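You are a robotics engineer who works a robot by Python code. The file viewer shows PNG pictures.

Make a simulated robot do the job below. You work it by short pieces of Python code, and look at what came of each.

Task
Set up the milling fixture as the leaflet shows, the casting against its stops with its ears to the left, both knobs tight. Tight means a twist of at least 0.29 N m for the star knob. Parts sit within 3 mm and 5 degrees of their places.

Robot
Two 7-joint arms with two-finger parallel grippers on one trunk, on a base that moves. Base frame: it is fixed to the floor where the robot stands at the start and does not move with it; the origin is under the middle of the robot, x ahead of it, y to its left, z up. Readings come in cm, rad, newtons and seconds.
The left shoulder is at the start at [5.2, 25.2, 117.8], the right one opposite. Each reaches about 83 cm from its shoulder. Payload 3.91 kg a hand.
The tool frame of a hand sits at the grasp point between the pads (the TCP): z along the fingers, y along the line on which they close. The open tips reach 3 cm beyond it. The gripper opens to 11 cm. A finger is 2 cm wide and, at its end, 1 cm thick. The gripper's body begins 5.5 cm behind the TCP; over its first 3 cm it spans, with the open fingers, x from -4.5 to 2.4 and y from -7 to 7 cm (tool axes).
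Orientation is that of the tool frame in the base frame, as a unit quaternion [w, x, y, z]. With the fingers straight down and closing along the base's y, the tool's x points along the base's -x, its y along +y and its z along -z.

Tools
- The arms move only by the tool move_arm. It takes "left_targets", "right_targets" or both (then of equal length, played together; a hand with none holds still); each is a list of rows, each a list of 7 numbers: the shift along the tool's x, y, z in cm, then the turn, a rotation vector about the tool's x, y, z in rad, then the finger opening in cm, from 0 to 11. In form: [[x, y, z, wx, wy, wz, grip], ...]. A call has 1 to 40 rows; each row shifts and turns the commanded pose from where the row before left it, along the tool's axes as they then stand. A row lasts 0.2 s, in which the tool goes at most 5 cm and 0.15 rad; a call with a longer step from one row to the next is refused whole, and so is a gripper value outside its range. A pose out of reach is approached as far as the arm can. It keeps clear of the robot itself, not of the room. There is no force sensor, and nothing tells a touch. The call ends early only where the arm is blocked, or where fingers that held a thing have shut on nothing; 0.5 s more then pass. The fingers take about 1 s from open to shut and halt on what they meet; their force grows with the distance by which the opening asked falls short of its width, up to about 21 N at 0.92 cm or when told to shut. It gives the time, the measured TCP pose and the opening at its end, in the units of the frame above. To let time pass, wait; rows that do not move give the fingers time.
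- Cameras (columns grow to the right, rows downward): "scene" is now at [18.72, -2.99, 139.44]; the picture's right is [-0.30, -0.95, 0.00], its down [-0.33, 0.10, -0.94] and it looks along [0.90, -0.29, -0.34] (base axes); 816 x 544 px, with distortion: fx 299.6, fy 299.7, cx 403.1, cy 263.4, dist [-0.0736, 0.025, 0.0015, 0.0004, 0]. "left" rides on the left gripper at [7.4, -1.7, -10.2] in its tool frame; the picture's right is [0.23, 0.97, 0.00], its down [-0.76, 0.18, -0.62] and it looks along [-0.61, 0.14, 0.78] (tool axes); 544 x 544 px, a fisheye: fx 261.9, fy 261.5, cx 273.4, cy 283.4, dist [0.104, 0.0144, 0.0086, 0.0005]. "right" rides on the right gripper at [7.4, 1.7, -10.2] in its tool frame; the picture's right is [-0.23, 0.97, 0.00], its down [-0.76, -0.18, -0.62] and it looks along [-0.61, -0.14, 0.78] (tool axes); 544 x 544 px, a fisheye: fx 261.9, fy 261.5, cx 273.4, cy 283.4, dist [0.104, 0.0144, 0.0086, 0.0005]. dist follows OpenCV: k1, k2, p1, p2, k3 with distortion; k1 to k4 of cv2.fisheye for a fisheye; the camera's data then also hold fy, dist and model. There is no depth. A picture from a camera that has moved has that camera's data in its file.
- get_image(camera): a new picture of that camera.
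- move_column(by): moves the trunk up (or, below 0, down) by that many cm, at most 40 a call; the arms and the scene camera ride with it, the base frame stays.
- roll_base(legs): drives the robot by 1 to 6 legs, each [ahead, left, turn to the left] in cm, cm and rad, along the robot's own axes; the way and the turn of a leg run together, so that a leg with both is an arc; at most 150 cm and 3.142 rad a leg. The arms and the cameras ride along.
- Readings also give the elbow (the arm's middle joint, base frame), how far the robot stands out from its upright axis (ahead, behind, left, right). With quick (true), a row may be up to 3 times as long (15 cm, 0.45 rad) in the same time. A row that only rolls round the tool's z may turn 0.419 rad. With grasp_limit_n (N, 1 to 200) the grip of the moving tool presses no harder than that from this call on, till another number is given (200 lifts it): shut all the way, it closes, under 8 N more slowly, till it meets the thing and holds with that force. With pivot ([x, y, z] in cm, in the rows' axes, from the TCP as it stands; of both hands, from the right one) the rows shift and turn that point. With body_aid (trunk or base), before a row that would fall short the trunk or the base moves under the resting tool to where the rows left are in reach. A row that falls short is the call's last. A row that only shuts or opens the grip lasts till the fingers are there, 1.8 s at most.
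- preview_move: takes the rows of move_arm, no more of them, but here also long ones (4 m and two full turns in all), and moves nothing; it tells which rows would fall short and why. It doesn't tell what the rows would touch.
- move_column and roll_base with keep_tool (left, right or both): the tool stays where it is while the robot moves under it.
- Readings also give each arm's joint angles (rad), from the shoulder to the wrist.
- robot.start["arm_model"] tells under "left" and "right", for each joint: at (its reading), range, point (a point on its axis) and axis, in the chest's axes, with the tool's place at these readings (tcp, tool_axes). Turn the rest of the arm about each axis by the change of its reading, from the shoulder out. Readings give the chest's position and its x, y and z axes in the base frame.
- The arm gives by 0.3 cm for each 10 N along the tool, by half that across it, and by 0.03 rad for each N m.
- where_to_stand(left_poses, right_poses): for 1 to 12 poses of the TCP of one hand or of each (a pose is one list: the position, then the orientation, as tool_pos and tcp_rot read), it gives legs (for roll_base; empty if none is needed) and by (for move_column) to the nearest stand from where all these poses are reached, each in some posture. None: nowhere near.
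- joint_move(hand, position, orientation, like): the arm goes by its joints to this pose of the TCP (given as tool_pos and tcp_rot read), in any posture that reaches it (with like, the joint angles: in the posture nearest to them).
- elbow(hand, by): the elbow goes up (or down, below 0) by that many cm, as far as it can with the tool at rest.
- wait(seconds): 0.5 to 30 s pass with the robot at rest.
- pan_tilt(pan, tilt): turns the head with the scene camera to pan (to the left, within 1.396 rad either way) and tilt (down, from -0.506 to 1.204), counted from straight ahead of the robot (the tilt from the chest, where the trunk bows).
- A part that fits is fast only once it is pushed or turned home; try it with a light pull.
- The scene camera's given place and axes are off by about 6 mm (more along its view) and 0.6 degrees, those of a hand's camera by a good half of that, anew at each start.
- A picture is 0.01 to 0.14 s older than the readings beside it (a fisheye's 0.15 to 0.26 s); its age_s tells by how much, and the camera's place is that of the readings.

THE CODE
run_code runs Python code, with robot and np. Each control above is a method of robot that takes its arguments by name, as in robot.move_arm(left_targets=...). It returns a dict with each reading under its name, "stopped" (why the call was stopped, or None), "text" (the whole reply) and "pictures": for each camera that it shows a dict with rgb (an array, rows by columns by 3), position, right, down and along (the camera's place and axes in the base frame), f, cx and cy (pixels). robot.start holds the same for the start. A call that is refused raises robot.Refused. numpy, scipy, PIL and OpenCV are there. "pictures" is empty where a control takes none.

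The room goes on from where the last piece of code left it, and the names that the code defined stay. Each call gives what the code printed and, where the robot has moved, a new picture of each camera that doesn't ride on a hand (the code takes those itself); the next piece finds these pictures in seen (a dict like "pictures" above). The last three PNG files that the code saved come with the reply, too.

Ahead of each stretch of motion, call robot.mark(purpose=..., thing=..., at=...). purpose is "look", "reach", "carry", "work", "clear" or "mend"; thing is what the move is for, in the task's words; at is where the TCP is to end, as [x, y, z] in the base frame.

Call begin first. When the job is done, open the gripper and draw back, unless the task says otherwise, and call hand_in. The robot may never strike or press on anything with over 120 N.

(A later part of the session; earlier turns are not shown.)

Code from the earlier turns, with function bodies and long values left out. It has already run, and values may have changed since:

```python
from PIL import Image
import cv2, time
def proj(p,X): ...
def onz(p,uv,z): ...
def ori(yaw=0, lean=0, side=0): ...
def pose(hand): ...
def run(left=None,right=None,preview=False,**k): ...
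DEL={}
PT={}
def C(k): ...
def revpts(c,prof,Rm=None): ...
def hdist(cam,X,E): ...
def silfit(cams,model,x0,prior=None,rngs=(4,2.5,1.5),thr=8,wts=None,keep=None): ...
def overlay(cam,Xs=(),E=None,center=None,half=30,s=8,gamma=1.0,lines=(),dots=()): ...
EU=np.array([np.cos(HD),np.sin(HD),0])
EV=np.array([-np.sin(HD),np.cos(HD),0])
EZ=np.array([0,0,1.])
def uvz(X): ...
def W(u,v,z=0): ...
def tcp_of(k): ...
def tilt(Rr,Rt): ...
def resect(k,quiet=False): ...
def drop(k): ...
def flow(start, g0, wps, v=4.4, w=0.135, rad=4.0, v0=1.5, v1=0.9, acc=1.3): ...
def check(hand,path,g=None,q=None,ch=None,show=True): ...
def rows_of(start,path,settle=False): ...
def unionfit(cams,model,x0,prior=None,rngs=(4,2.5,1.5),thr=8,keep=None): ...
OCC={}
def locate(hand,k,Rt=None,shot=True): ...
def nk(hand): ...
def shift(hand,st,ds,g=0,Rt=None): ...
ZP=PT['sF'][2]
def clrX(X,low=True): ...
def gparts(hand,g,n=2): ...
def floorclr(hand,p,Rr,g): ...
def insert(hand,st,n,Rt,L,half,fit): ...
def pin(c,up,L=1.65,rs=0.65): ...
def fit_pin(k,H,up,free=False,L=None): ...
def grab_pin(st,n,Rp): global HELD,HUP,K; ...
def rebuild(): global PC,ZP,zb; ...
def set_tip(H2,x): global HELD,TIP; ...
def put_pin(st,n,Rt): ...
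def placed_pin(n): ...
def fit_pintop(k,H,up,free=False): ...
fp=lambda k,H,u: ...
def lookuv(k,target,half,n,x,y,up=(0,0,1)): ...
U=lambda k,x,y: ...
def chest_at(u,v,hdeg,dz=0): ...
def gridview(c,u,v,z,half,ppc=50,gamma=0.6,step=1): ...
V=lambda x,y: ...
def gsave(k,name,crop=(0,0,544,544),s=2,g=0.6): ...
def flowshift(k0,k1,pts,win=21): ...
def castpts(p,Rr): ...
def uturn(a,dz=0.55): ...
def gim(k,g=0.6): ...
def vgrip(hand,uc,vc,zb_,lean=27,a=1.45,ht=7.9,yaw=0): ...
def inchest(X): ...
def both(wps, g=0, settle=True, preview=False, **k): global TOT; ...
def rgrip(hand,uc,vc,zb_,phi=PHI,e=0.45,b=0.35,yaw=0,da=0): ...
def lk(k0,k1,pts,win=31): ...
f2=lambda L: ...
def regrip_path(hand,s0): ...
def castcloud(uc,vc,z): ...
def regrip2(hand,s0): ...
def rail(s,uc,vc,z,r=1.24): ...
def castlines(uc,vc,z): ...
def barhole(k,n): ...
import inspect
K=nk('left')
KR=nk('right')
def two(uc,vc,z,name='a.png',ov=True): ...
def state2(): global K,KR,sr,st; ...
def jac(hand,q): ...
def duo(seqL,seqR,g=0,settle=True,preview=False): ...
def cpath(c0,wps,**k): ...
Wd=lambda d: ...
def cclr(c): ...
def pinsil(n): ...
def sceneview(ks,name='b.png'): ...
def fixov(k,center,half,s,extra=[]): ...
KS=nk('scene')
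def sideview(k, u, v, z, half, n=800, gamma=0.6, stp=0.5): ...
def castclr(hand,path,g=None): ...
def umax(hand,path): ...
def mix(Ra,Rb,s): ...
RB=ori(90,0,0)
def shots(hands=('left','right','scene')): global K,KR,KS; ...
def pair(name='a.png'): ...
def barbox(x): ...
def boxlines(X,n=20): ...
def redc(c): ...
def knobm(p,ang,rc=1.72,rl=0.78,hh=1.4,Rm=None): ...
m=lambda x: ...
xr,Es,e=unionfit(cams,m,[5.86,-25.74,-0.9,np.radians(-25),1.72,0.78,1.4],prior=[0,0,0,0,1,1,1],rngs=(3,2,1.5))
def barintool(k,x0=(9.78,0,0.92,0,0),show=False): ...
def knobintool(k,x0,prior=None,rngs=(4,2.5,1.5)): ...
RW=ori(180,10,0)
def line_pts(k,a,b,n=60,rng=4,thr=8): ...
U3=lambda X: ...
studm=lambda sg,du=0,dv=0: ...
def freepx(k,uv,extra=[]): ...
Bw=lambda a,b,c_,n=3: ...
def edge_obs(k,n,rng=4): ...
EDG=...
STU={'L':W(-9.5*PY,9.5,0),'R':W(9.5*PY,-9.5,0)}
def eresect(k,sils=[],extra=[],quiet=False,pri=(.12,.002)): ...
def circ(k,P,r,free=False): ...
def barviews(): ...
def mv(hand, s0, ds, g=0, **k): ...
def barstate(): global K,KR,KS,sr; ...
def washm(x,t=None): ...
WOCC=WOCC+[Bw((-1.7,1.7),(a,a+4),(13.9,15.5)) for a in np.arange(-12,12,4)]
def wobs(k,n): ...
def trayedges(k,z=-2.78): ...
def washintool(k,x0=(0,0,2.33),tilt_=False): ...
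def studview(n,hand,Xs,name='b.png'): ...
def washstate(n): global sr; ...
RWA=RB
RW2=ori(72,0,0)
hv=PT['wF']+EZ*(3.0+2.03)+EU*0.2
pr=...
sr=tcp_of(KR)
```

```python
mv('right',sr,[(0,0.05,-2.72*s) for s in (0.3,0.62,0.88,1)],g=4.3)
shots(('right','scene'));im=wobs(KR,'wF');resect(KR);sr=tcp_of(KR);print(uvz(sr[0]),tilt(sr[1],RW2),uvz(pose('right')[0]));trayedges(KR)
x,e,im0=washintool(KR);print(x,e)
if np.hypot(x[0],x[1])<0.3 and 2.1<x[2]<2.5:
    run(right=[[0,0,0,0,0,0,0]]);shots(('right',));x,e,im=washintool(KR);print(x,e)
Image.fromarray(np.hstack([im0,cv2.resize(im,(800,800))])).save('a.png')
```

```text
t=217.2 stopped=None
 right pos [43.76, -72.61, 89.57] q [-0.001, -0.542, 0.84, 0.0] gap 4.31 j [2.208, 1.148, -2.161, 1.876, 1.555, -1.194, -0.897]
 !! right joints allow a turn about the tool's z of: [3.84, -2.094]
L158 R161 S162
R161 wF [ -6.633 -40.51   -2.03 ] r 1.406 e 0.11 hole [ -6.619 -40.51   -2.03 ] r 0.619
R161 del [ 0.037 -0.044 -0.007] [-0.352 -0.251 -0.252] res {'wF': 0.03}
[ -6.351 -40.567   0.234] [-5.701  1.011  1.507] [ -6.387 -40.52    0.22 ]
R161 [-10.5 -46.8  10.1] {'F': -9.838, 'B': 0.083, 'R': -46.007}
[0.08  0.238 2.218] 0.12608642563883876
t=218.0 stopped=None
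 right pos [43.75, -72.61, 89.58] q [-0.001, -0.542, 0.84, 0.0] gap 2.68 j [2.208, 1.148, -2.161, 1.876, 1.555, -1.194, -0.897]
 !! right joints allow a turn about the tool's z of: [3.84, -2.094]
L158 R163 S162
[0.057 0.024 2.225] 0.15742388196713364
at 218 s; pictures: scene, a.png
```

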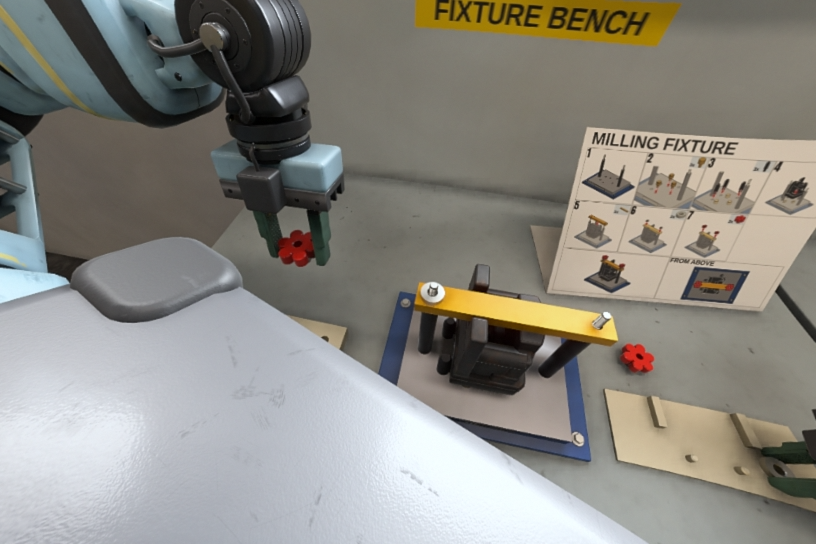

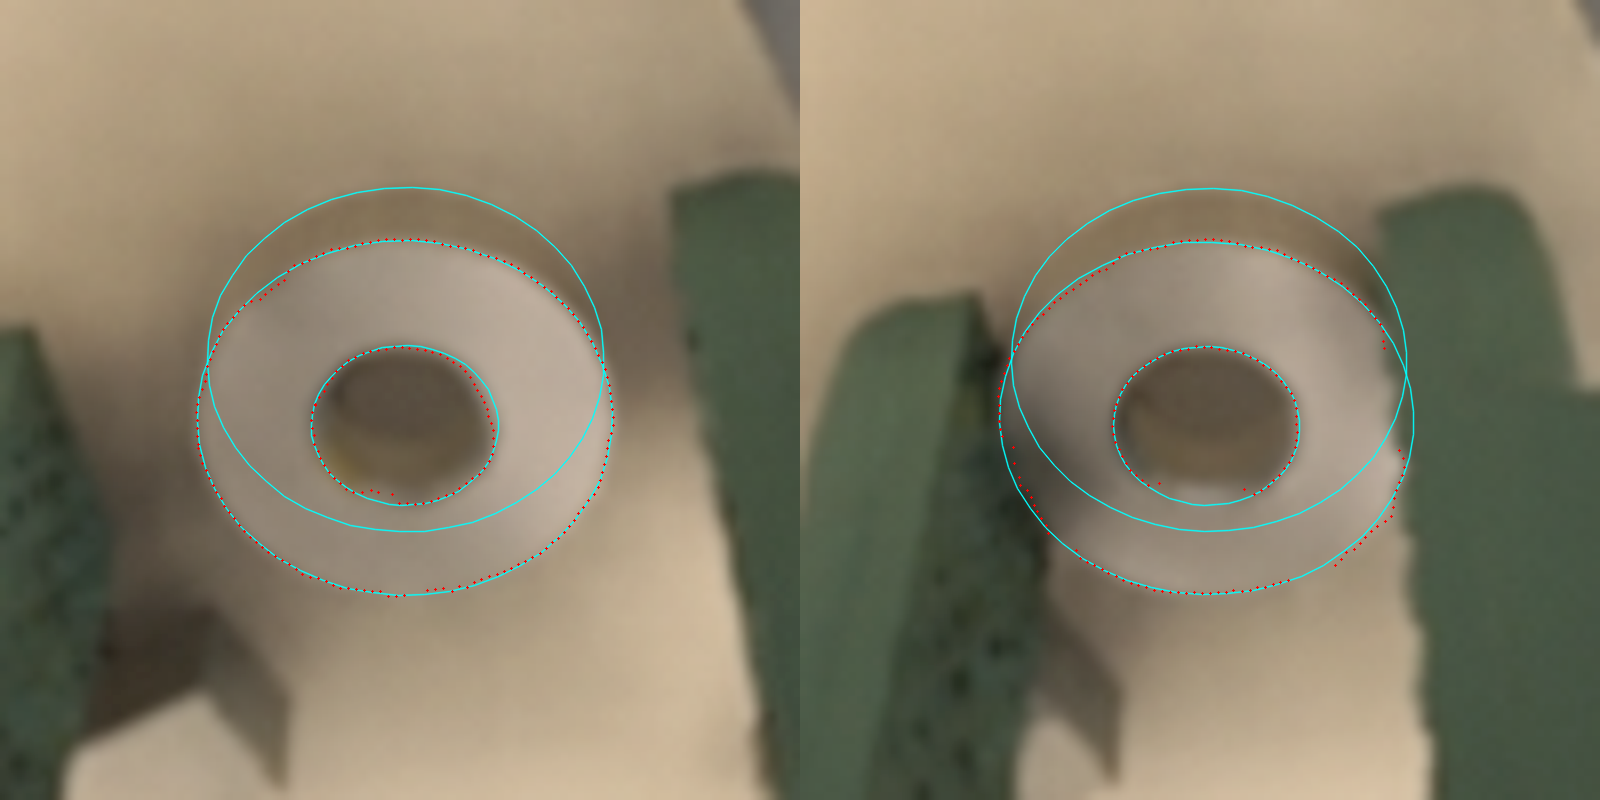

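```python
XW=np.array([0.057,0.024,2.225]);OCC['right']=[revpts(XW,[(1.45,0),(1.45,0.8)])]
hov=STU['R']+EZ*(18.55+0.8)-RB.apply(XW)
pr=flow(sr,0,[(sr[0]+EZ*4,sr[1],0),(W(-4,-29,18),mix(RW2,RB,0.6),0),(hov+EZ*2.5-EV*4,RB,0),(hov,RB,0)],v=3.8,rad=7,v0=0.8,v1=0.6,acc=0.9)
check('right',pr,2.7)
robot.mark(purpose='carry',thing='washer',at=[float(x) for x in STU['R']+EZ*18.6])
run(right=rows_of(sr,pr,True));off=washstate('R');pair()
```

```text
n 15 hand [25.9 25.9 24.9 23.  20.7 18.7 16.3 14.  12.   9.3  6.   3.6  2.   1.3  1.1] 
 arm [26.7 26.8 26.2 25.  23.8 23.  22.4 21.9 21.4 21.1 21.2 21.3 20.6 19.7 19.4] 
 ikerr 0.00 q [ 2.503  0.434 -1.809  1.924  2.032 -1.416 -0.517] elbow [ 33.421 -65.561 133.326]
t=221.5 stopped=None
 right pos [53.45, -42.44, 111.26] q [0.001, -0.666, 0.746, 0.002] gap 2.68 j [2.48, 0.447, -1.782, 1.93, 2.021, -1.436, -0.508]
 !! right joints allow a turn about the tool's z of: [3.84, -2.618]
L164 R165 S166
R165 del [ 0.126 -0.155  0.013] [-1.504 -0.851  0.2  ] {'pF': (80, 1.1), 'pB': (36, 0.6), 'pL': (6, 2.9), 'bF': (80, 1.2), 'bB': (42, 0.4), 'bL': (9, 1.4)}
tcp [-0.11  -9.646 21.826] [ 3.428  0.717 -1.399] washer bottom - stud [-0.125 -0.193 18.801] (array([-0.003,  0.012,  2.305]), np.float64(0.19970424827891975))
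L164 del [ 0.048 -0.018 -0.022] [-0.924 -1.118 -0.826] res {'k0': 0.04, 'k2': 0.06}
 tcp [ 58.509  -7.508 110.262] uvz [ 0.994 25.823 20.912] tilt 
S166 del [-0.015 -0.025  0.021] [-0.344 -0.149  0.848] {'pL': (42, 1.0), 'pR': (39, 1.0), 'bL': (54, 0.9), 'bR': (54, 0.9)}
at 222 s; pictures: scene, b.png, a.png
```

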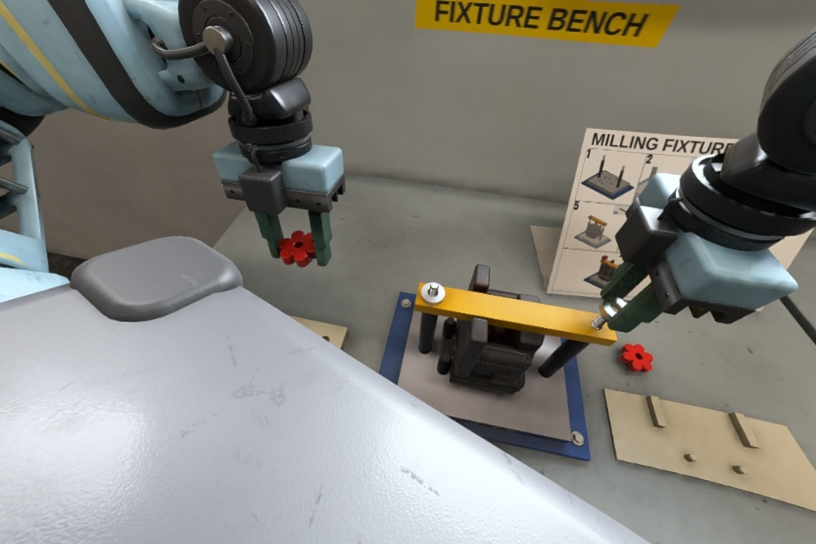

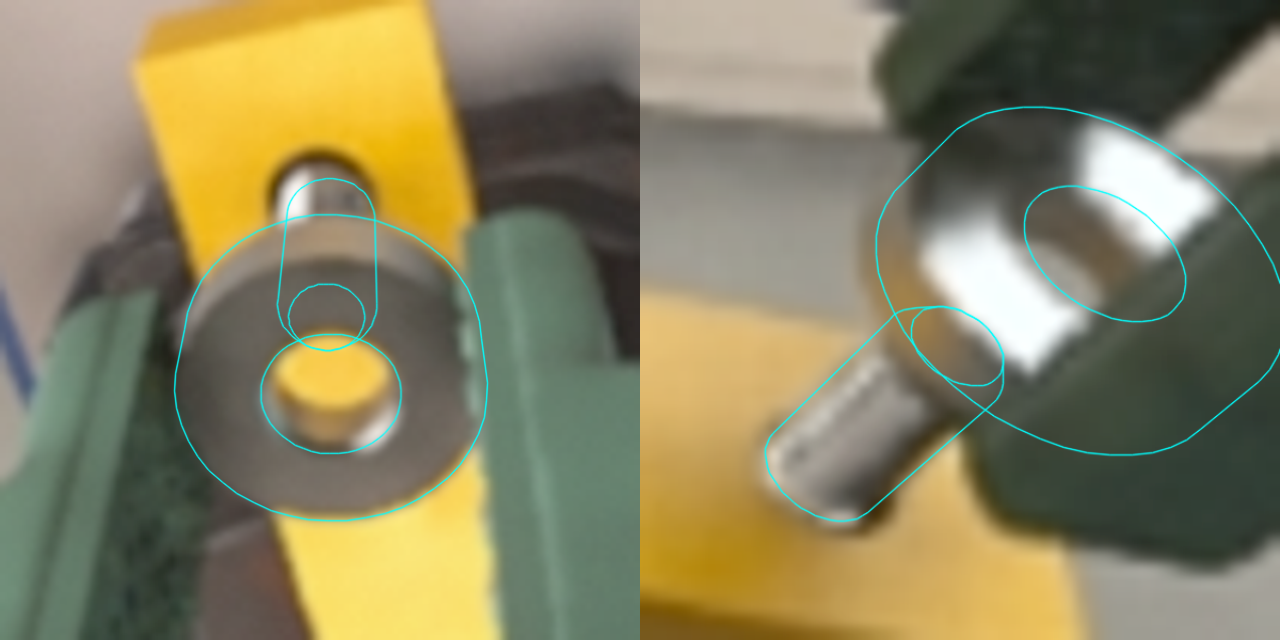

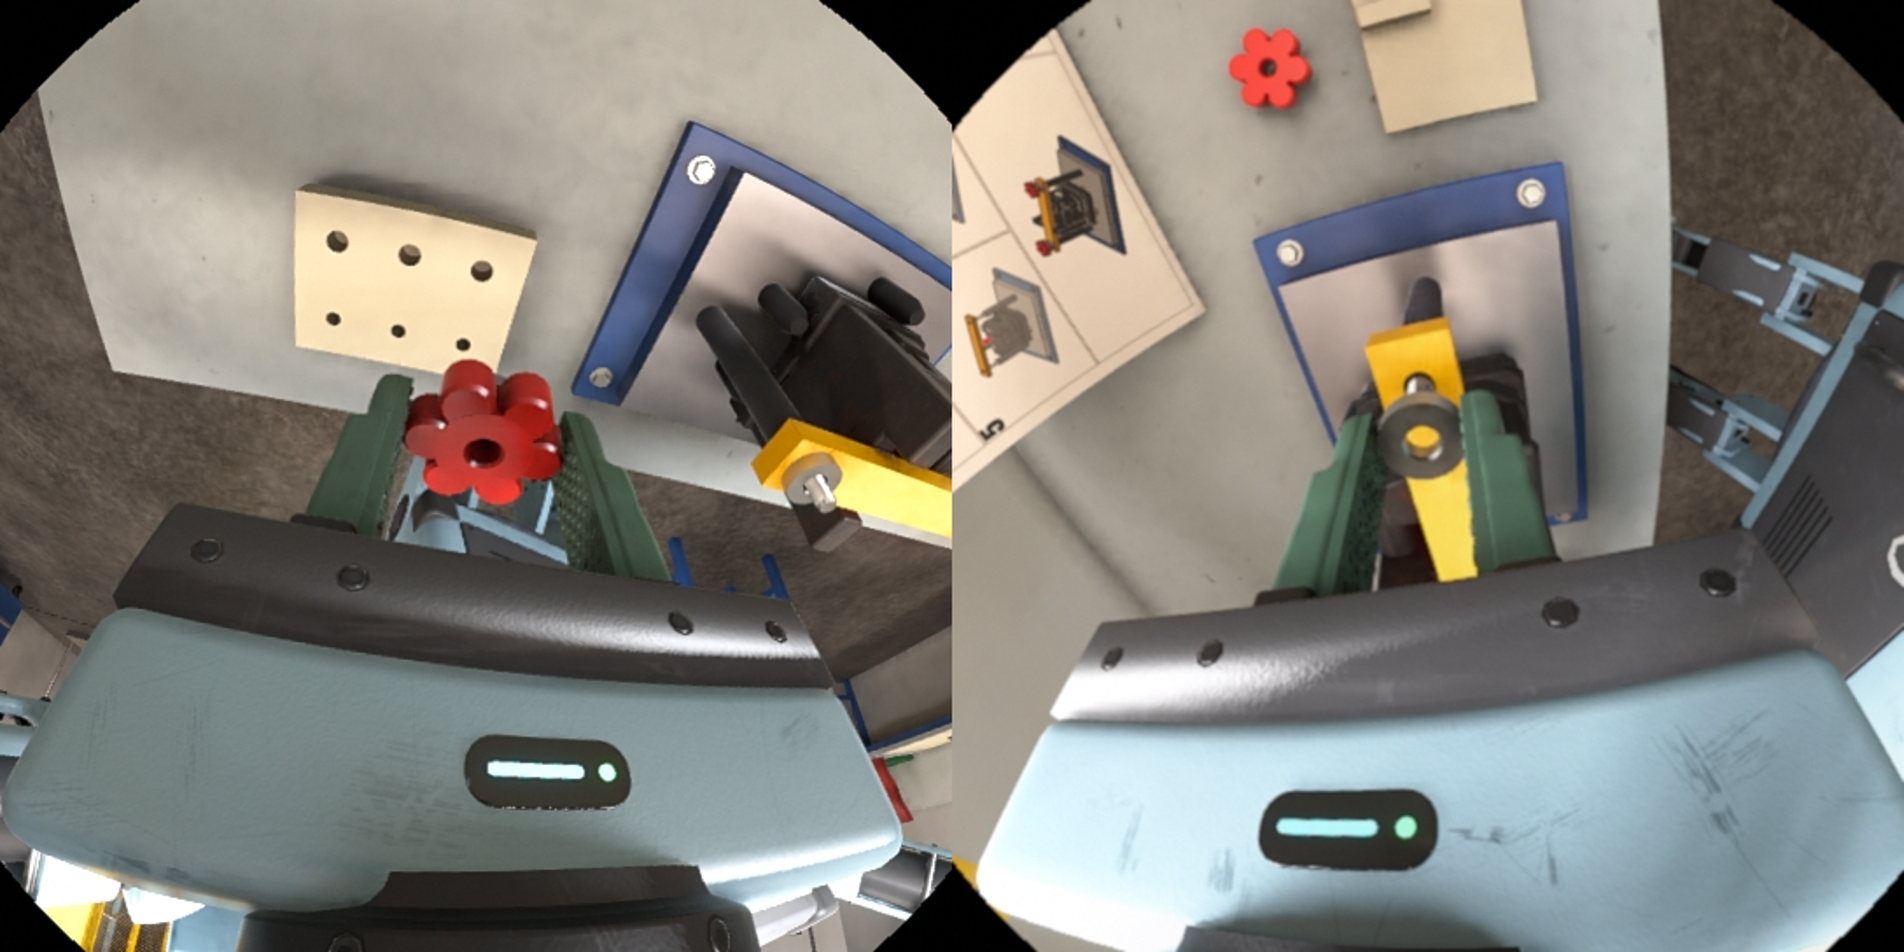

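```python
BOLT={'tFR':(-9.0,-14.25),'tBR':(9.5,-14.25),'tFL':(-9.0,14.25),'tBL':(9.5,14.25)}
def boltm(u,v,r=0.9,hh=0.8,rh=0.6): return revpts(W(u,v,-2.4),[(r,0),(r,0.15),(rh,hh)])
def boltvis(k,n,frac=False):
    c=C(k);X=boltm(*BOLT[n]);uv=proj(c,X);H_,W_=c['rgb'].shape[:2]
    if ((X-c['position'])@c['along']).min()<1 or uv.min()<6 or uv[:,0].max()>W_-6 or uv[:,1].max()>H_-6: return False
    if k[0]!='S' and np.hypot(uv[:,0]-c['cx'],uv[:,1]-c['cy']).max()>315: return False
    if not freepx(k,uv).all(): return False
    Y=U3(onz(c,uv,ZP));return not np.any((abs(Y[:,1])<12.6)&(Y[:,0]>-9.4)&(Y[:,0]<9.8)) or np.sign(BOLT[n][1])*uvz(c['position'])[1]>12.5
good=['R76','R77','R100','R127','R130','R133','R136','R150','R153','R156','L89','L149','S151']
ims=[]
for n in BOLT:
    ks=[k for k in good if boltvis(k,n)];o=[]
    for k in ks:
        x,Es,e=silfit([C(k)],lambda y:boltm(y[0],y[1],y[2]),[*BOLT[n],0.9],rngs=(4,2.5,1.5));o.append(x);print(n,k,x,round(e,2))
        ims.append(overlay(C(k),[boltm(*x)],Es[0],half=16,s=8))
while len(ims)%7: ims.append(ims[0]*0)
Image.fromarray(np.vstack([np.hstack(ims[i:i+7]) for i in range(0,len(ims),7)])).save('a.png')
```

```text
tFR R76 [ -8.258 -14.22    0.924] 0.07
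tFR R127 [ -8.323 -14.357   0.902] 0.08
tFR R130 [ -8.697 -14.501   0.732] 0.34
tBR R76 [  8.789 -14.299   0.892] 0.12
tBR R127 [ 10.102 -14.36    1.099] 0.25
tBR R130 [  9.42  -14.353   0.698] 0.25
tBR R133 [  8.951 -14.21    0.692] 0.57
tFL L149 [-8.348 14.255  0.903] 0.18
Traceback (most recent call last):
  File "code135", line 14, in <module>
    x,Es,e=silfit([C(k)],lambda y:boltm(y[0],y[1],y[2]),[*BOLT[n],0.9],rngs=(4,2.5,1.5));o.append(x);print(n,k,x,round(e,2))
           ~~~~~~^^^^^^^^^^^^^^^^^^^^^^^^^^^^^^^^^^^^^^^^^^^^^^^^^^^^^^^^^^^^^^^^^^^^^^^
  File "code12", line 40, in silfit
    s=least_squares(f,x,loss='cauchy',f_scale=0.4,diff_step=None);x=s.x
  File "code12", line 39, in f
    return np.concatenate(r)
           ~~~~~~~~~~~~~~^^^
ValueError: need at least one array to concatenate
at 222 s; pictures: none, as the robot has not moved
```

```python
BOLT={'tFR':(-8.3,-14.3),'tBR':(8.78,-14.3),'tFL':(-8.3,14.3),'tBL':(8.8,14.3)}
ims=[]
for n in BOLT:
    ks=[k for k in good if boltvis(k,n)];o=[]
    for k in ks:
        try: x,Es,e=silfit([C(k)],lambda y:boltm(y[0],y[1],y[2]),[*BOLT[n],0.9],rngs=(3,2,1.5))
        except Exception: continue
        o.append(x);print(n,k,x,round(e,2))
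        ims.append(overlay(C(k),[boltm(*x)],Es[0],half=16,s=8))
while len(ims)%7: ims.append(ims[0]*0)
Image.fromarray(np.vstack([np.hstack(ims[i:i+7]) for i in range(0,len(ims),7)])).save('a.png')
```

```text
tFR R76 [ -8.259 -14.219   0.924] 0.07
tFR R127 [ -8.324 -14.358   0.903] 0.09
tFR R130 [ -8.314 -14.365   0.904] 0.11
tBR R76 [  8.788 -14.3     0.892] 0.13
tBR R127 [  8.775 -14.354   0.901] 0.21
tBR R130 [  8.754 -14.323   0.889] 0.39
tBR R133 [  8.779 -14.363   0.898] 0.24
tFL R150 [-8.287 14.393  0.911] 0.19
tFL L149 [-8.346 14.255  0.901] 0.16
tBL R150 [ 8.81  14.387  0.894] 0.17
tBL L149 [ 8.742 14.141  0.888] 0.12
at 222 s; pictures: a.png
```

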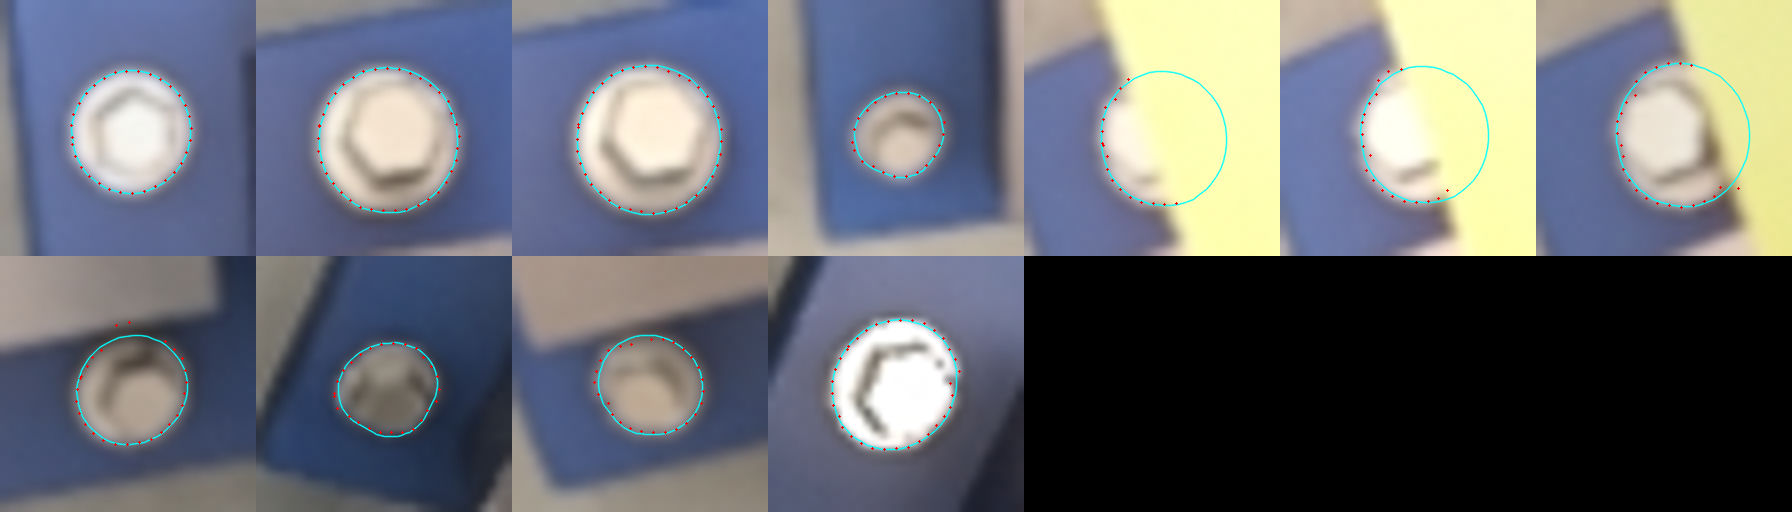

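```python
BOLT={'tFR':(-8.32,-14.32),'tBR':(8.77,-14.34),'tFL':(-8.29,14.34),'tBL':(8.8,14.32)}
_eo=edge_obs
def edge_obs(k,n,rng=4):
    E=_eo(k,n,rng);return E if len(E)>=15 else np.zeros((0,2))
def loc2(k,extra=[],**kw):
    if k[0]!='S': DEL.pop(k,None);drop(k)
    ns=[n for n in BOLT if boltvis(k,n) and freepx(k,proj(C(k),boltm(*BOLT[n])),extra).all()]
    if k[0]=='L': 
        import io,contextlib
        with contextlib.redirect_stdout(io.StringIO()): locate('left',k,shot=False)
    print(ns,end=' ');eresect(k,sils=[(boltm(*BOLT[n]),None) for n in ns],extra=extra,**kw)
    return tcp_of(k) if k[0]!='S' else None
def washstate(n,shot=True):
    global sr
    if shot: shots()
    sr=loc2(KR);c=sr[1].apply(XW+[0,0,0.8])+sr[0];print('tcp',uvz(sr[0]),tilt(sr[1],RWA),'washer bottom - stud',uvz(c)-uvz(STU[n]),washintool(KR,XW)[:2])
    loc2(KS,extra=[sr[1].apply(Y)+sr[0] for Y in gparts('right',2.8)]+[Bw((-12,-5),(-3,20),(-3,0))])
    studview(n,'right',[sr[1].apply(revpts(XW,p_))+sr[0] for p_ in ([(1.4,0),(1.4,0.8)],[(0.63,0)])]);return uvz(c)-uvz(STU[n])
off=washstate('R',False);st=loc2(K);print(uvz(st[0]),tilt(st[1],RW))
```

```text
['tFR', 'tBR'] R165 del [ 0.131 -0.135  0.008] [-0.948 -0.826  0.177] {'pF': (80, 1.1), 'pB': (37, 0.6), 'bF': (80, 1.1), 'bB': (42, 0.4), 's0': (49, 1.5), 's1': (46, 1.5)}
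tcp [-0.109 -9.621 21.825] [ 3.983  0.742 -1.422] washer bottom - stud [-0.124 -0.166 18.8  ] (array([-0.003,  0.012,  2.305]), np.float64(0.19970424827891975))
[] S166 del [-0.015 -0.025  0.021] [-0.344 -0.149  0.848] {'pL': (42, 1.0), 'pR': (39, 1.0), 'bL': (54, 0.9), 'bR': (54, 0.9)}
['tFL', 'tBL'] L164 del [ 0.094 -0.035 -0.032] [0.634 0.114 0.228] {'pF': (31, 5.2), 'pL': (80, 3.1), 'bB': (60, 1.9), 's0': (38, 3.3), 's1': (50, 6.0), 'k0': (2, 0.4), 'k2': (2, 0.8)}
[ 1.03  25.815 20.912] [ 3.872 -1.864  1.603]
at 222 s; pictures: b.png
```

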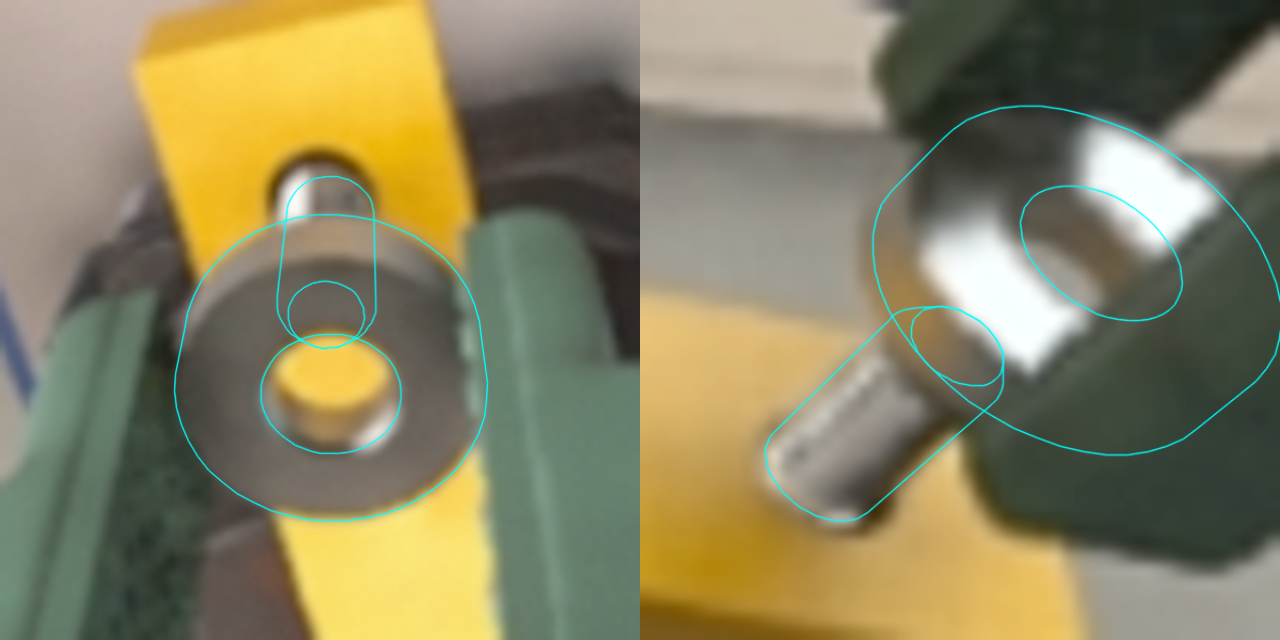

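```python
EDG.update({'yF':(0,-1.58,15.52),'yB':(0,1.62,15.52),'yL':(1,11.4,15.52),'yR':(1,-11.6,15.52)})
WFIX=[Bw((-5.2,-2),(3,4.9),(12,15.9)),Bw((2.6,5.8),(3,4.9),(12,15.9))]+[revpts(STU[n],[(0.6,15.5),(0.6,17.9)]) for n in 'LR'];WTOP=[revpts(STU['L'],[(1.5,15.5),(1.5,16.35)])]
def edge_obs(k,n,rng=4):
    global WOCC
    if n[0]!='y':
        E=_eo(k,n,rng)
        if len(E): E=E[freepx(k,E,WTOP)]
        return E if len(E)>=15 else np.zeros((0,2))
    ax,val,z=EDG[n];cp=uvz(C(k)['position']);out=np.sign(val)*(cp[ax]-val)
    if -0.3<out<(cp[2]-z)*0.25: return np.zeros((0,2))
    a,b=((val,-11.3,z),(val,11.1,z)) if ax==0 else ((-1.35,val,z),(1.4,val,z))
    E=line_pts(k,a,b,n=110 if ax==0 else 30,rng=rng,thr=4)
    sav=WOCC;WOCC=WFIX+WTOP
    try: E=E[freepx(k,E)] if len(E) else E
    finally: WOCC=sav
    return E if len(E)>=10 else np.zeros((0,2))
src=inspect.getsource(eresect).replace("Es={n:E[freepx(k,E,extra)] for n,E in Es.items() if len(E)>5}","Es={n:E[notin(k,E,extra)] for n,E in Es.items() if len(E)>5}").replace("(0.02 if n[0]=='p' else 0.04)","(0.025 if n[0]!='b' else 0.05)").replace("pri=(.12,.002)","pri=(.15,.004)")
def notin(k,uv,extra):
    c=C(k);ok=np.ones(len(uv),bool)
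    for Y in extra:
        if ((Y-c['position'])@c['along']).min()>1: ok&=hdist(c,Y,uv)>4
    return ok
exec(src)
off=washstate('R',False);st=loc2(K);print(uvz(st[0]),tilt(st[1],RW))
def edgeview(k,half=270,center=None,s=3):
    ln=[]
    for p,(z,) in (('p',(0,)),('b',(-2.4,)),('y',(15.52,))):
        F,B,L,R_=[EDG[p+c_][1] for c_ in 'FBLR'];cs=[(F,L),(B,L),(B,R_),(F,R_),(F,L)]
        ln+=[np.linspace(W(*cs[i],z),W(*cs[i+1],z),30) for i in range(4)]
    return overlay(C(k),[boltm(*BOLT[n]) for n in BOLT],np.vstack([edge_obs(k,n,1.5) for n in EDG]),lines=ln,center=center or (272,272),half=half,s=s)
Image.fromarray(edgeview(KR,120,(265,200),6)).save('a.png')
```

```text
['tFR', 'tBR'] R165 del [0.103 0.109 0.072] [-8.05  -1.631  0.803] {'pF': (80, 1.0), 'pB': (37, 0.7), 'bF': (80, 1.1), 'bB': (42, 0.5), 'yB': (30, 0.7), 'yR': (30, 0.6), 's0': (49, 1.6), 's1': (46, 1.8)}
tcp [-0.153 -9.449 21.842] [-3.118 -0.067 -0.8  ] washer bottom - stud [-0.163 -0.016 18.817] (array([-0.003,  0.012,  2.305]), np.float64(0.19970424827891975))
[] S166 del [-0.015 -0.026  0.011] [-0.342 -1.315  0.659] {'pL': (42, 0.8), 'pR': (39, 0.8), 'bL': (54, 0.7), 'bR': (54, 0.7), 'yF': (85, 0.9), 'yB': (69, 0.9), 'yL': (10, 0.3)}
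['tFL', 'tBL'] L164 del [-0.037  0.002  0.11 ] [ 0.905 -4.618  0.478] {'pF': (31, 4.2), 'pL': (80, 2.6), 'bB': (60, 2.3), 'yF': (43, 1.0), 'yB': (46, 0.8), 'yL': (17, 1.2), 's0': (38, 2.9), 's1': (51, 6.1), 'k0': (2, 1.4), 'k2': (2, 2.2)}
[ 0.939 25.842 21.01 ] [ 4.139 -6.596  1.861]
at 222 s; pictures: b.png, a.png
```

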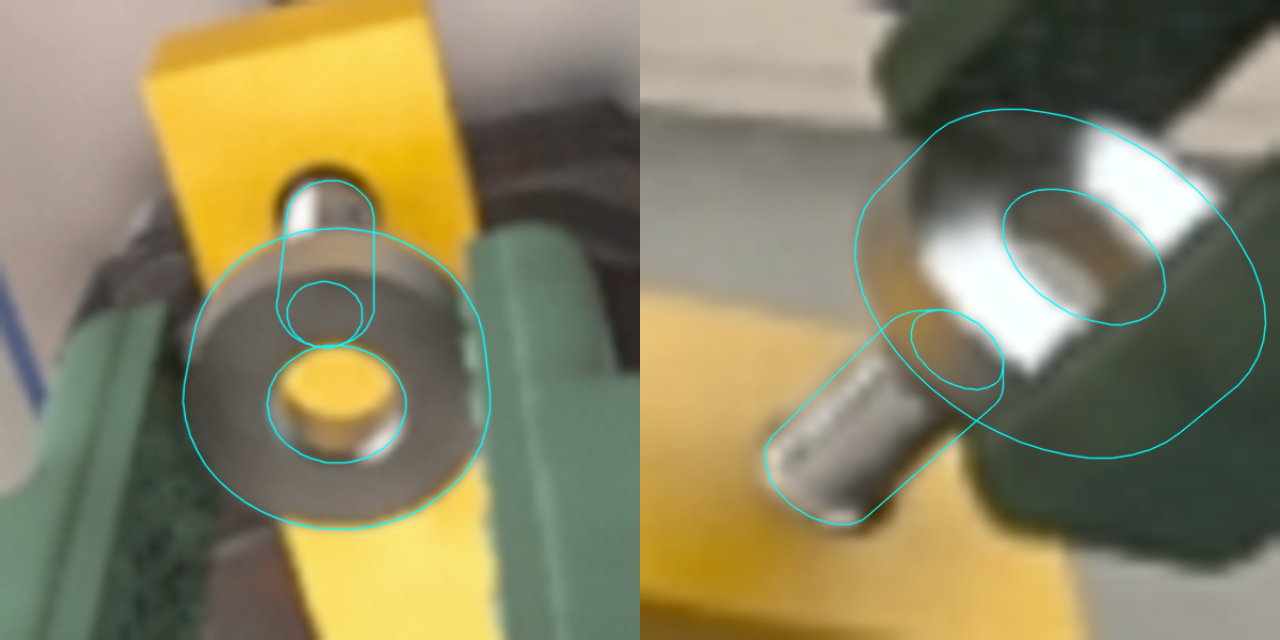

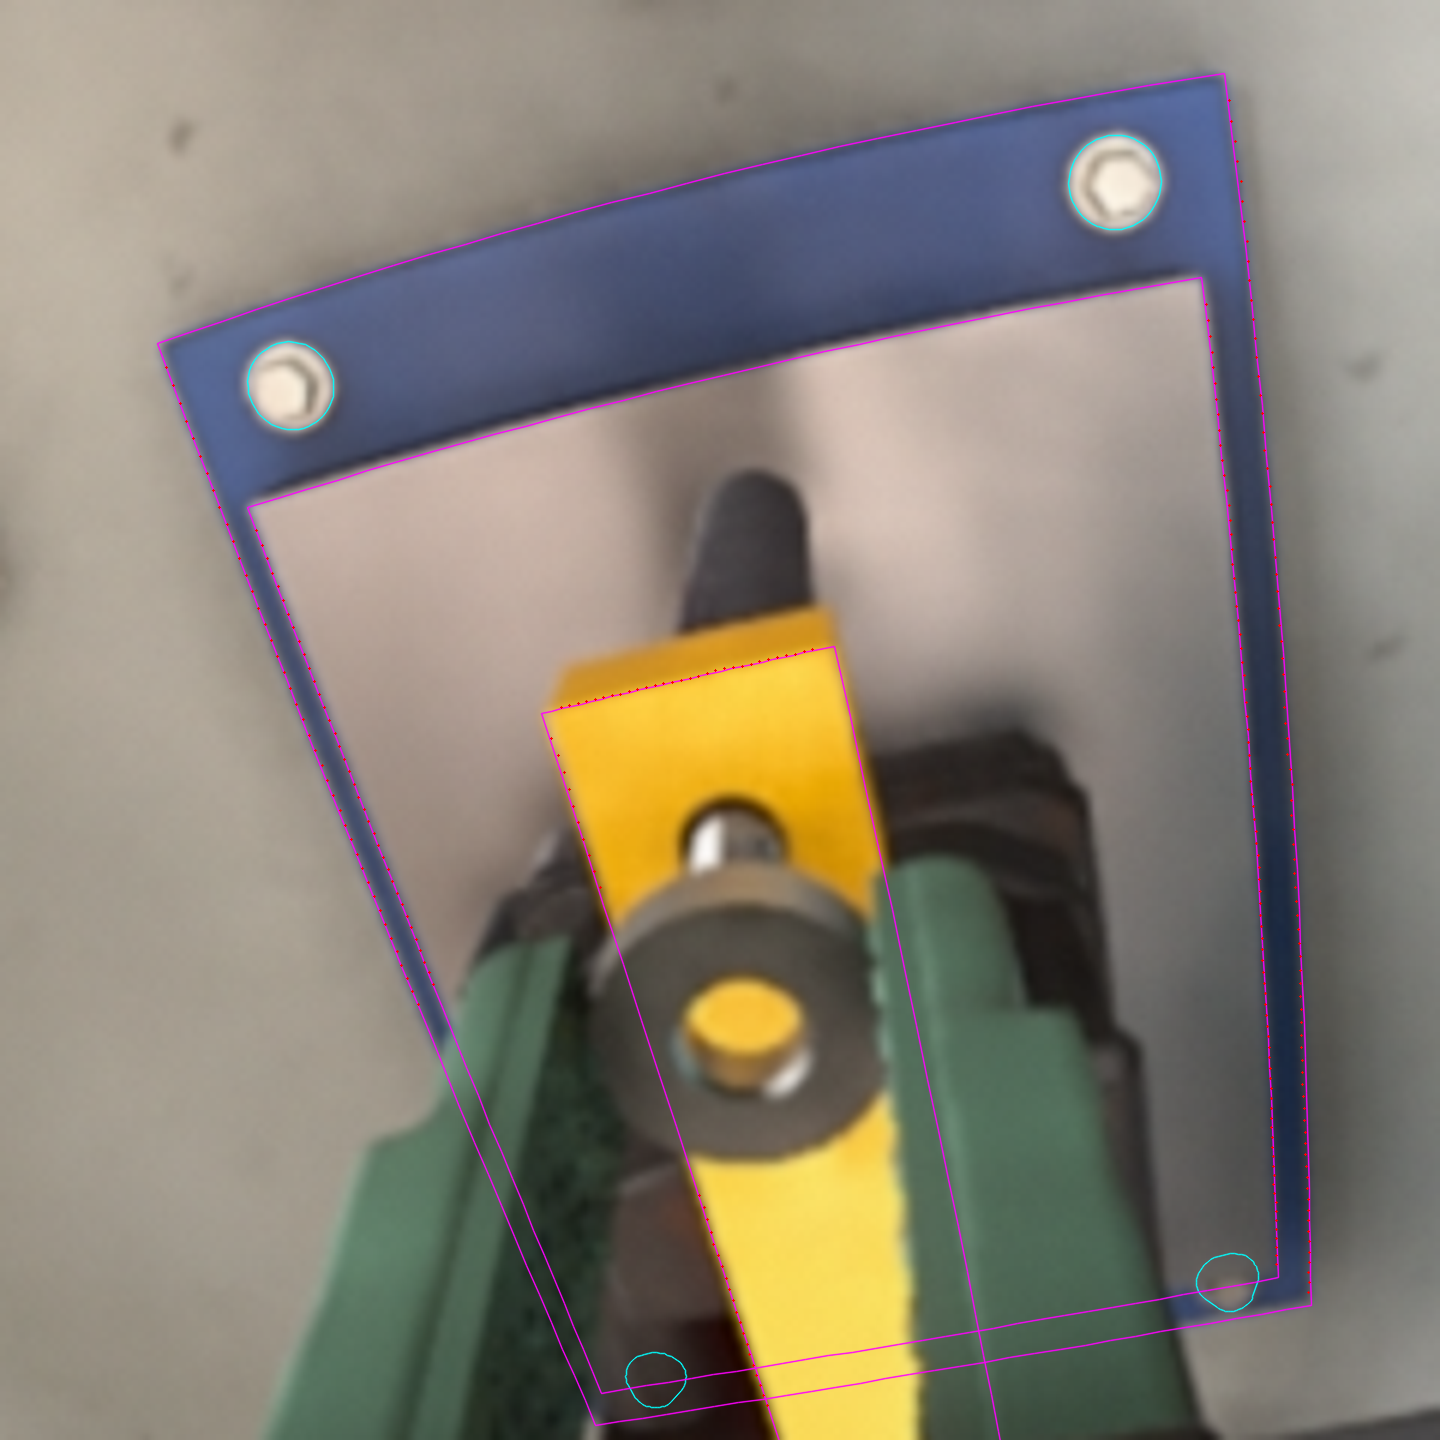

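```python
mv('right',sr,[(0.07,0,-0.35),(0.11,0,-0.75)]);off=washstate('R')
if np.hypot(off[0],off[1])<0.11:
    dz=15.55-off[2];c_=-off[:2]*0.5
    mv('right',sr,[(c_[0],c_[1],dz*s) for s in (0.12,0.27,0.47,0.7,0.89,1)]);off=washstate('R')
```

```text
t=222.4 stopped=None
 right pos [53.51, -42.51, 110.36] q [0.0, -0.666, 0.746, 0.002] gap 2.68 j [2.464, 0.447, -1.791, 1.936, 2.004, -1.424, -0.504]
 !! right joints allow a turn about the tool's z of: [3.84, -2.618]
L167 R168 S169
['tFR', 'tBR'] R168 del [ 0.016  0.19  -0.021] [-8.127 -0.903 -1.216] {'pF': (80, 1.0), 'pB': (36, 0.6), 'bF': (80, 1.3), 'bB': (42, 0.5), 'yB': (31, 0.6), 'yR': (30, 0.6), 's0': (50, 1.3), 's1': (47, 1.9)}
tcp [-0.023 -9.555 20.98 ] [-4.146  0.322 -0.63 ] washer bottom - stud [-0.034 -0.124 17.955] (array([-0.008,  0.01 ,  2.31 ]), np.float64(0.24533412962684054))
[] S169 del [-0.018 -0.023  0.011] [-0.439 -1.169  0.622] {'pL': (42, 0.8), 'pR': (39, 0.8), 'bL': (54, 0.6), 'bR': (54, 0.7), 'yF': (85, 0.9), 'yB': (69, 0.9), 'yL': (10, 0.3)}
at 222 s; pictures: scene, b.png
```

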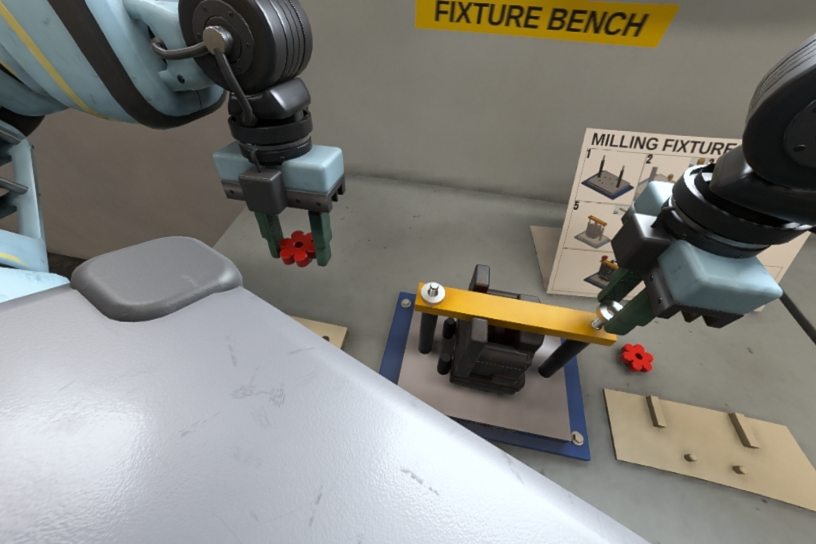

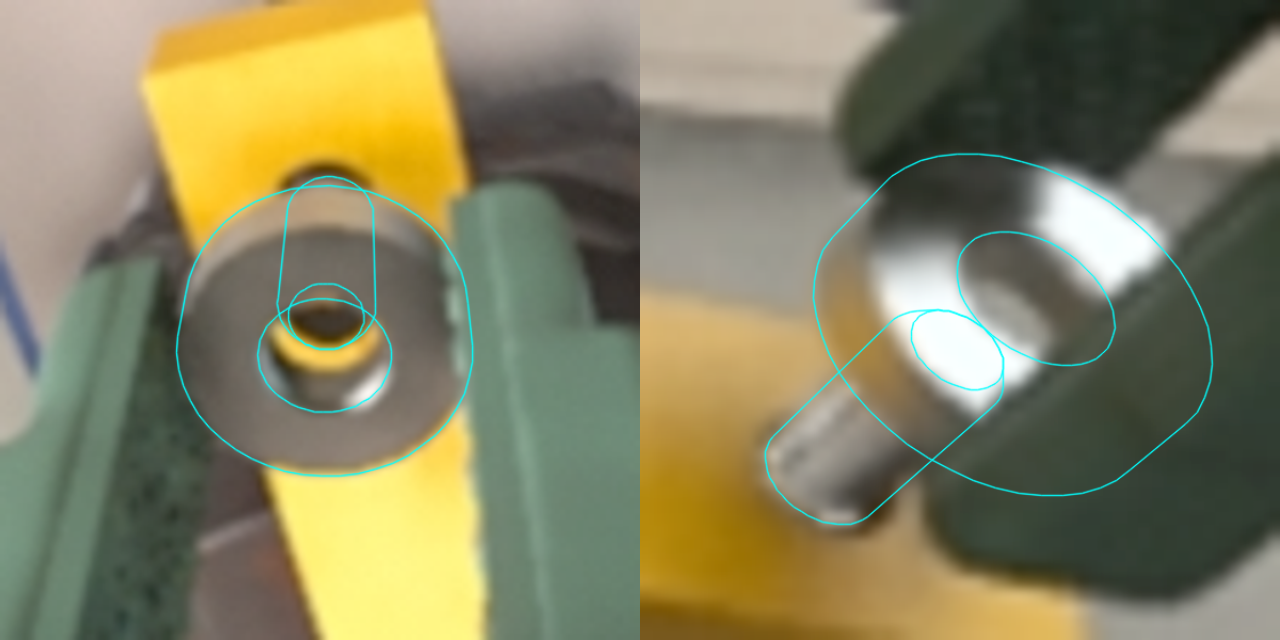

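```python
dz=15.58-off[2]
mv('right',sr,[(0.01,0.07,dz*s) for s in (0.05,0.2,0.42,0.67,0.88,1)]);off=washstate('R')
```

```text
t=224.1 stopped=None
 right pos [53.62, -42.59, 107.99] q [0.0, -0.666, 0.746, 0.002] gap 2.68 j [2.445, 0.438, -1.827, 1.955, 1.967, -1.379, -0.49]
 !! right joints allow a turn about the tool's z of: [3.84, -2.618]
L170 R171 S172
['tFR', 'tBR'] R171 del [-0.029  0.038 -0.071] [-6.343 -1.493  1.589] {'pF': (80, 1.0), 'pB': (36, 0.9), 'bF': (80, 0.7), 'bB': (41, 0.6), 'yB': (27, 0.6), 'yR': (30, 1.0), 's0': (54, 1.5), 's1': (50, 2.4)}
tcp [ 0.1   -9.419 18.69 ] [-3.926  1.078 -0.544] washer bottom - stud [ 0.086  0.012 15.665] (array([0.506, 0.141, 1.467]), np.float64(0.1676591319220364))
[] S172 del [-0.013 -0.033 -0.001] [-0.484 -1.335  0.911] {'pL': (42, 0.8), 'pR': (40, 2.2), 'bL': (54, 0.6), 'bR': (54, 0.6), 'yF': (69, 0.9), 'yB': (62, 1.0)}
at 224 s; pictures: scene, b.png
```

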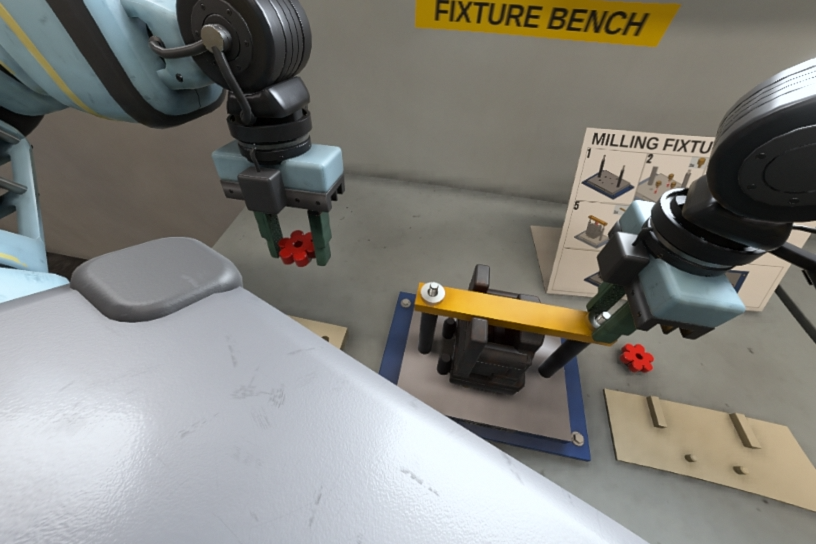

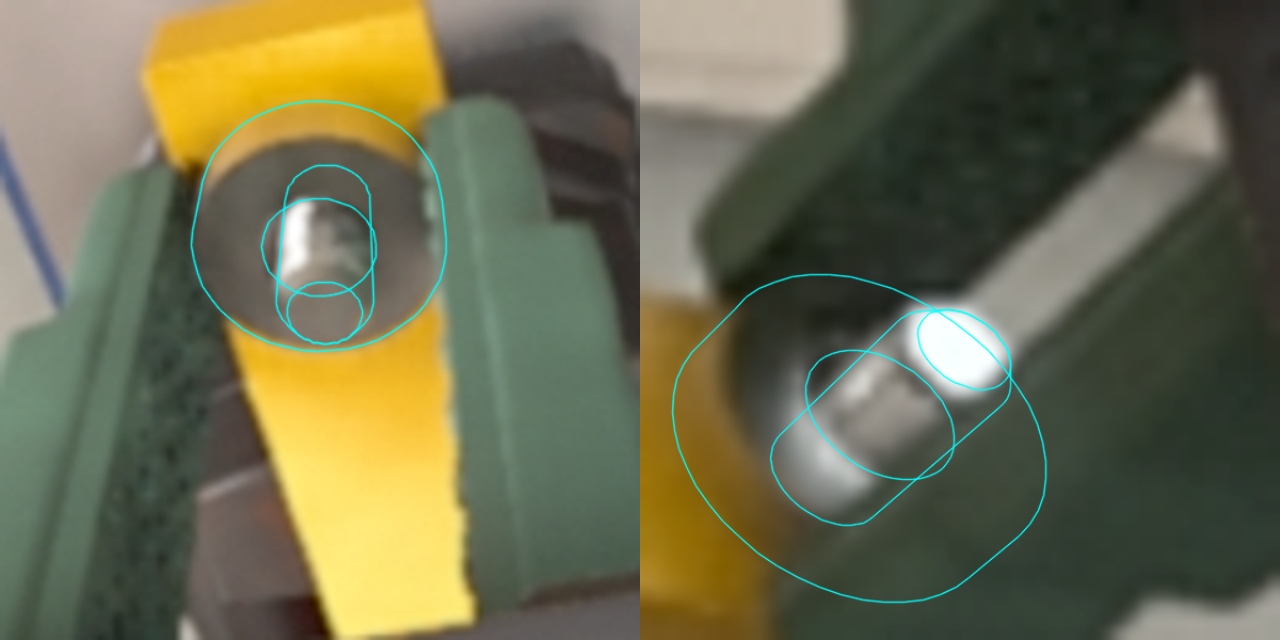

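```python
OCC['right']=[];WTOP.append(revpts(STU['R'],[(1.5,15.5),(1.5,16.35)]))
x3,Es,e=unionfit([redc(C(k)) for k in ('R165','R168','R171','R76',KS)],m,xr,prior=[0,0,0,0,1,1,1],rngs=(3,2,1.5));print(x3,np.degrees(x3[3]),e)
yk=np.degrees(x3[3])+180;RKR=ori(yk,0,0);hv=W(x3[0],x3[1],4.5)
pr=flow((sr[0],RB),4.3,[(W(0.1,-9.6,23),RB,4.5),(W(4,-21,22),mix(RB,RKR,0.4),5.5),(hv+EZ*5,mix(RB,RKR,0.92),6.2),(hv,RKR,6.2)],v=3.6,w=0.145,rad=4,v0=1.0,v1=0.7,acc=1.0)
check('right',pr);print(castclr('right',pr))
robot.mark(purpose='clear',thing='washer',at=[float(x) for x in W(0.1,-9.6,23)])
run(right=[[0,0,0.08,0,0,0,0],[0,0,0,0,0,0,4.3]])
robot.mark(purpose='reach',thing='star knob',at=[float(x) for x in W(x3[0],x3[1],0.5)])
run(right=rows_of((sr[0]-EZ*0.08,RB),pr,True));shots();pair()
sr=tcp_of(KR);x4,El,e=unionfit([redc(C(KR))],m,x3,prior=[0,0,100,0,1,1,1],rngs=(4,3,2,1.5));print(uvz(sr[0]),tilt(sr[1],RKR),x4,np.degrees(x4[3]),e)
```

```text
[  5.916 -25.719  -0.834  -0.369   1.708   0.771   1.269] -21.131553593613848 0.16226781331046425
n 13 hand [ 1.6  1.8  2.6  5.3  8.5 10.5 10.   9.6 10.2 10.6 10.5 10.4 10.4] 
 arm [17.5 19.4 20.6 20.6 21.  20.5 19.2 17.5 16.3 15.3 14.  13.3 13. ] 
 ikerr 0.00 q [ 2.096  0.676 -1.906  1.703  1.644 -1.309 -2.114] elbow [ 30.676 -72.173 120.574]
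[1.3 3.1 4.2 5.3 7.3 8.7 9.4 9.  8.7 9.  9.  8.9 8.8]
t=224.8 stopped=None
 right pos [53.57, -42.49, 107.89] q [0.0, -0.666, 0.746, 0.002] gap 4.35 j [2.443, 0.438, -1.827, 1.955, 1.965, -1.377, -0.489]
 !! right joints allow a turn about the tool's z of: [3.84, -2.618]
t=227.9 stopped=None
 right pos [57.67, -58.93, 93.97] q [-0.001, 0.971, -0.241, 0.0] gap 6.01 j [2.079, 0.675, -1.885, 1.703, 1.637, -1.321, -2.105]
 !! right joints allow a turn about the tool's z of: [5.061, -0.873]
L173 R174 S175
[  5.82  -25.435   4.616] [ 5.042 -1.641 -6.526] [  5.902 -25.545  -0.834  -0.374   1.701   0.804   1.275] -21.413994043413652 0.20970240319794264
at 228 s; pictures: scene, a.png
```

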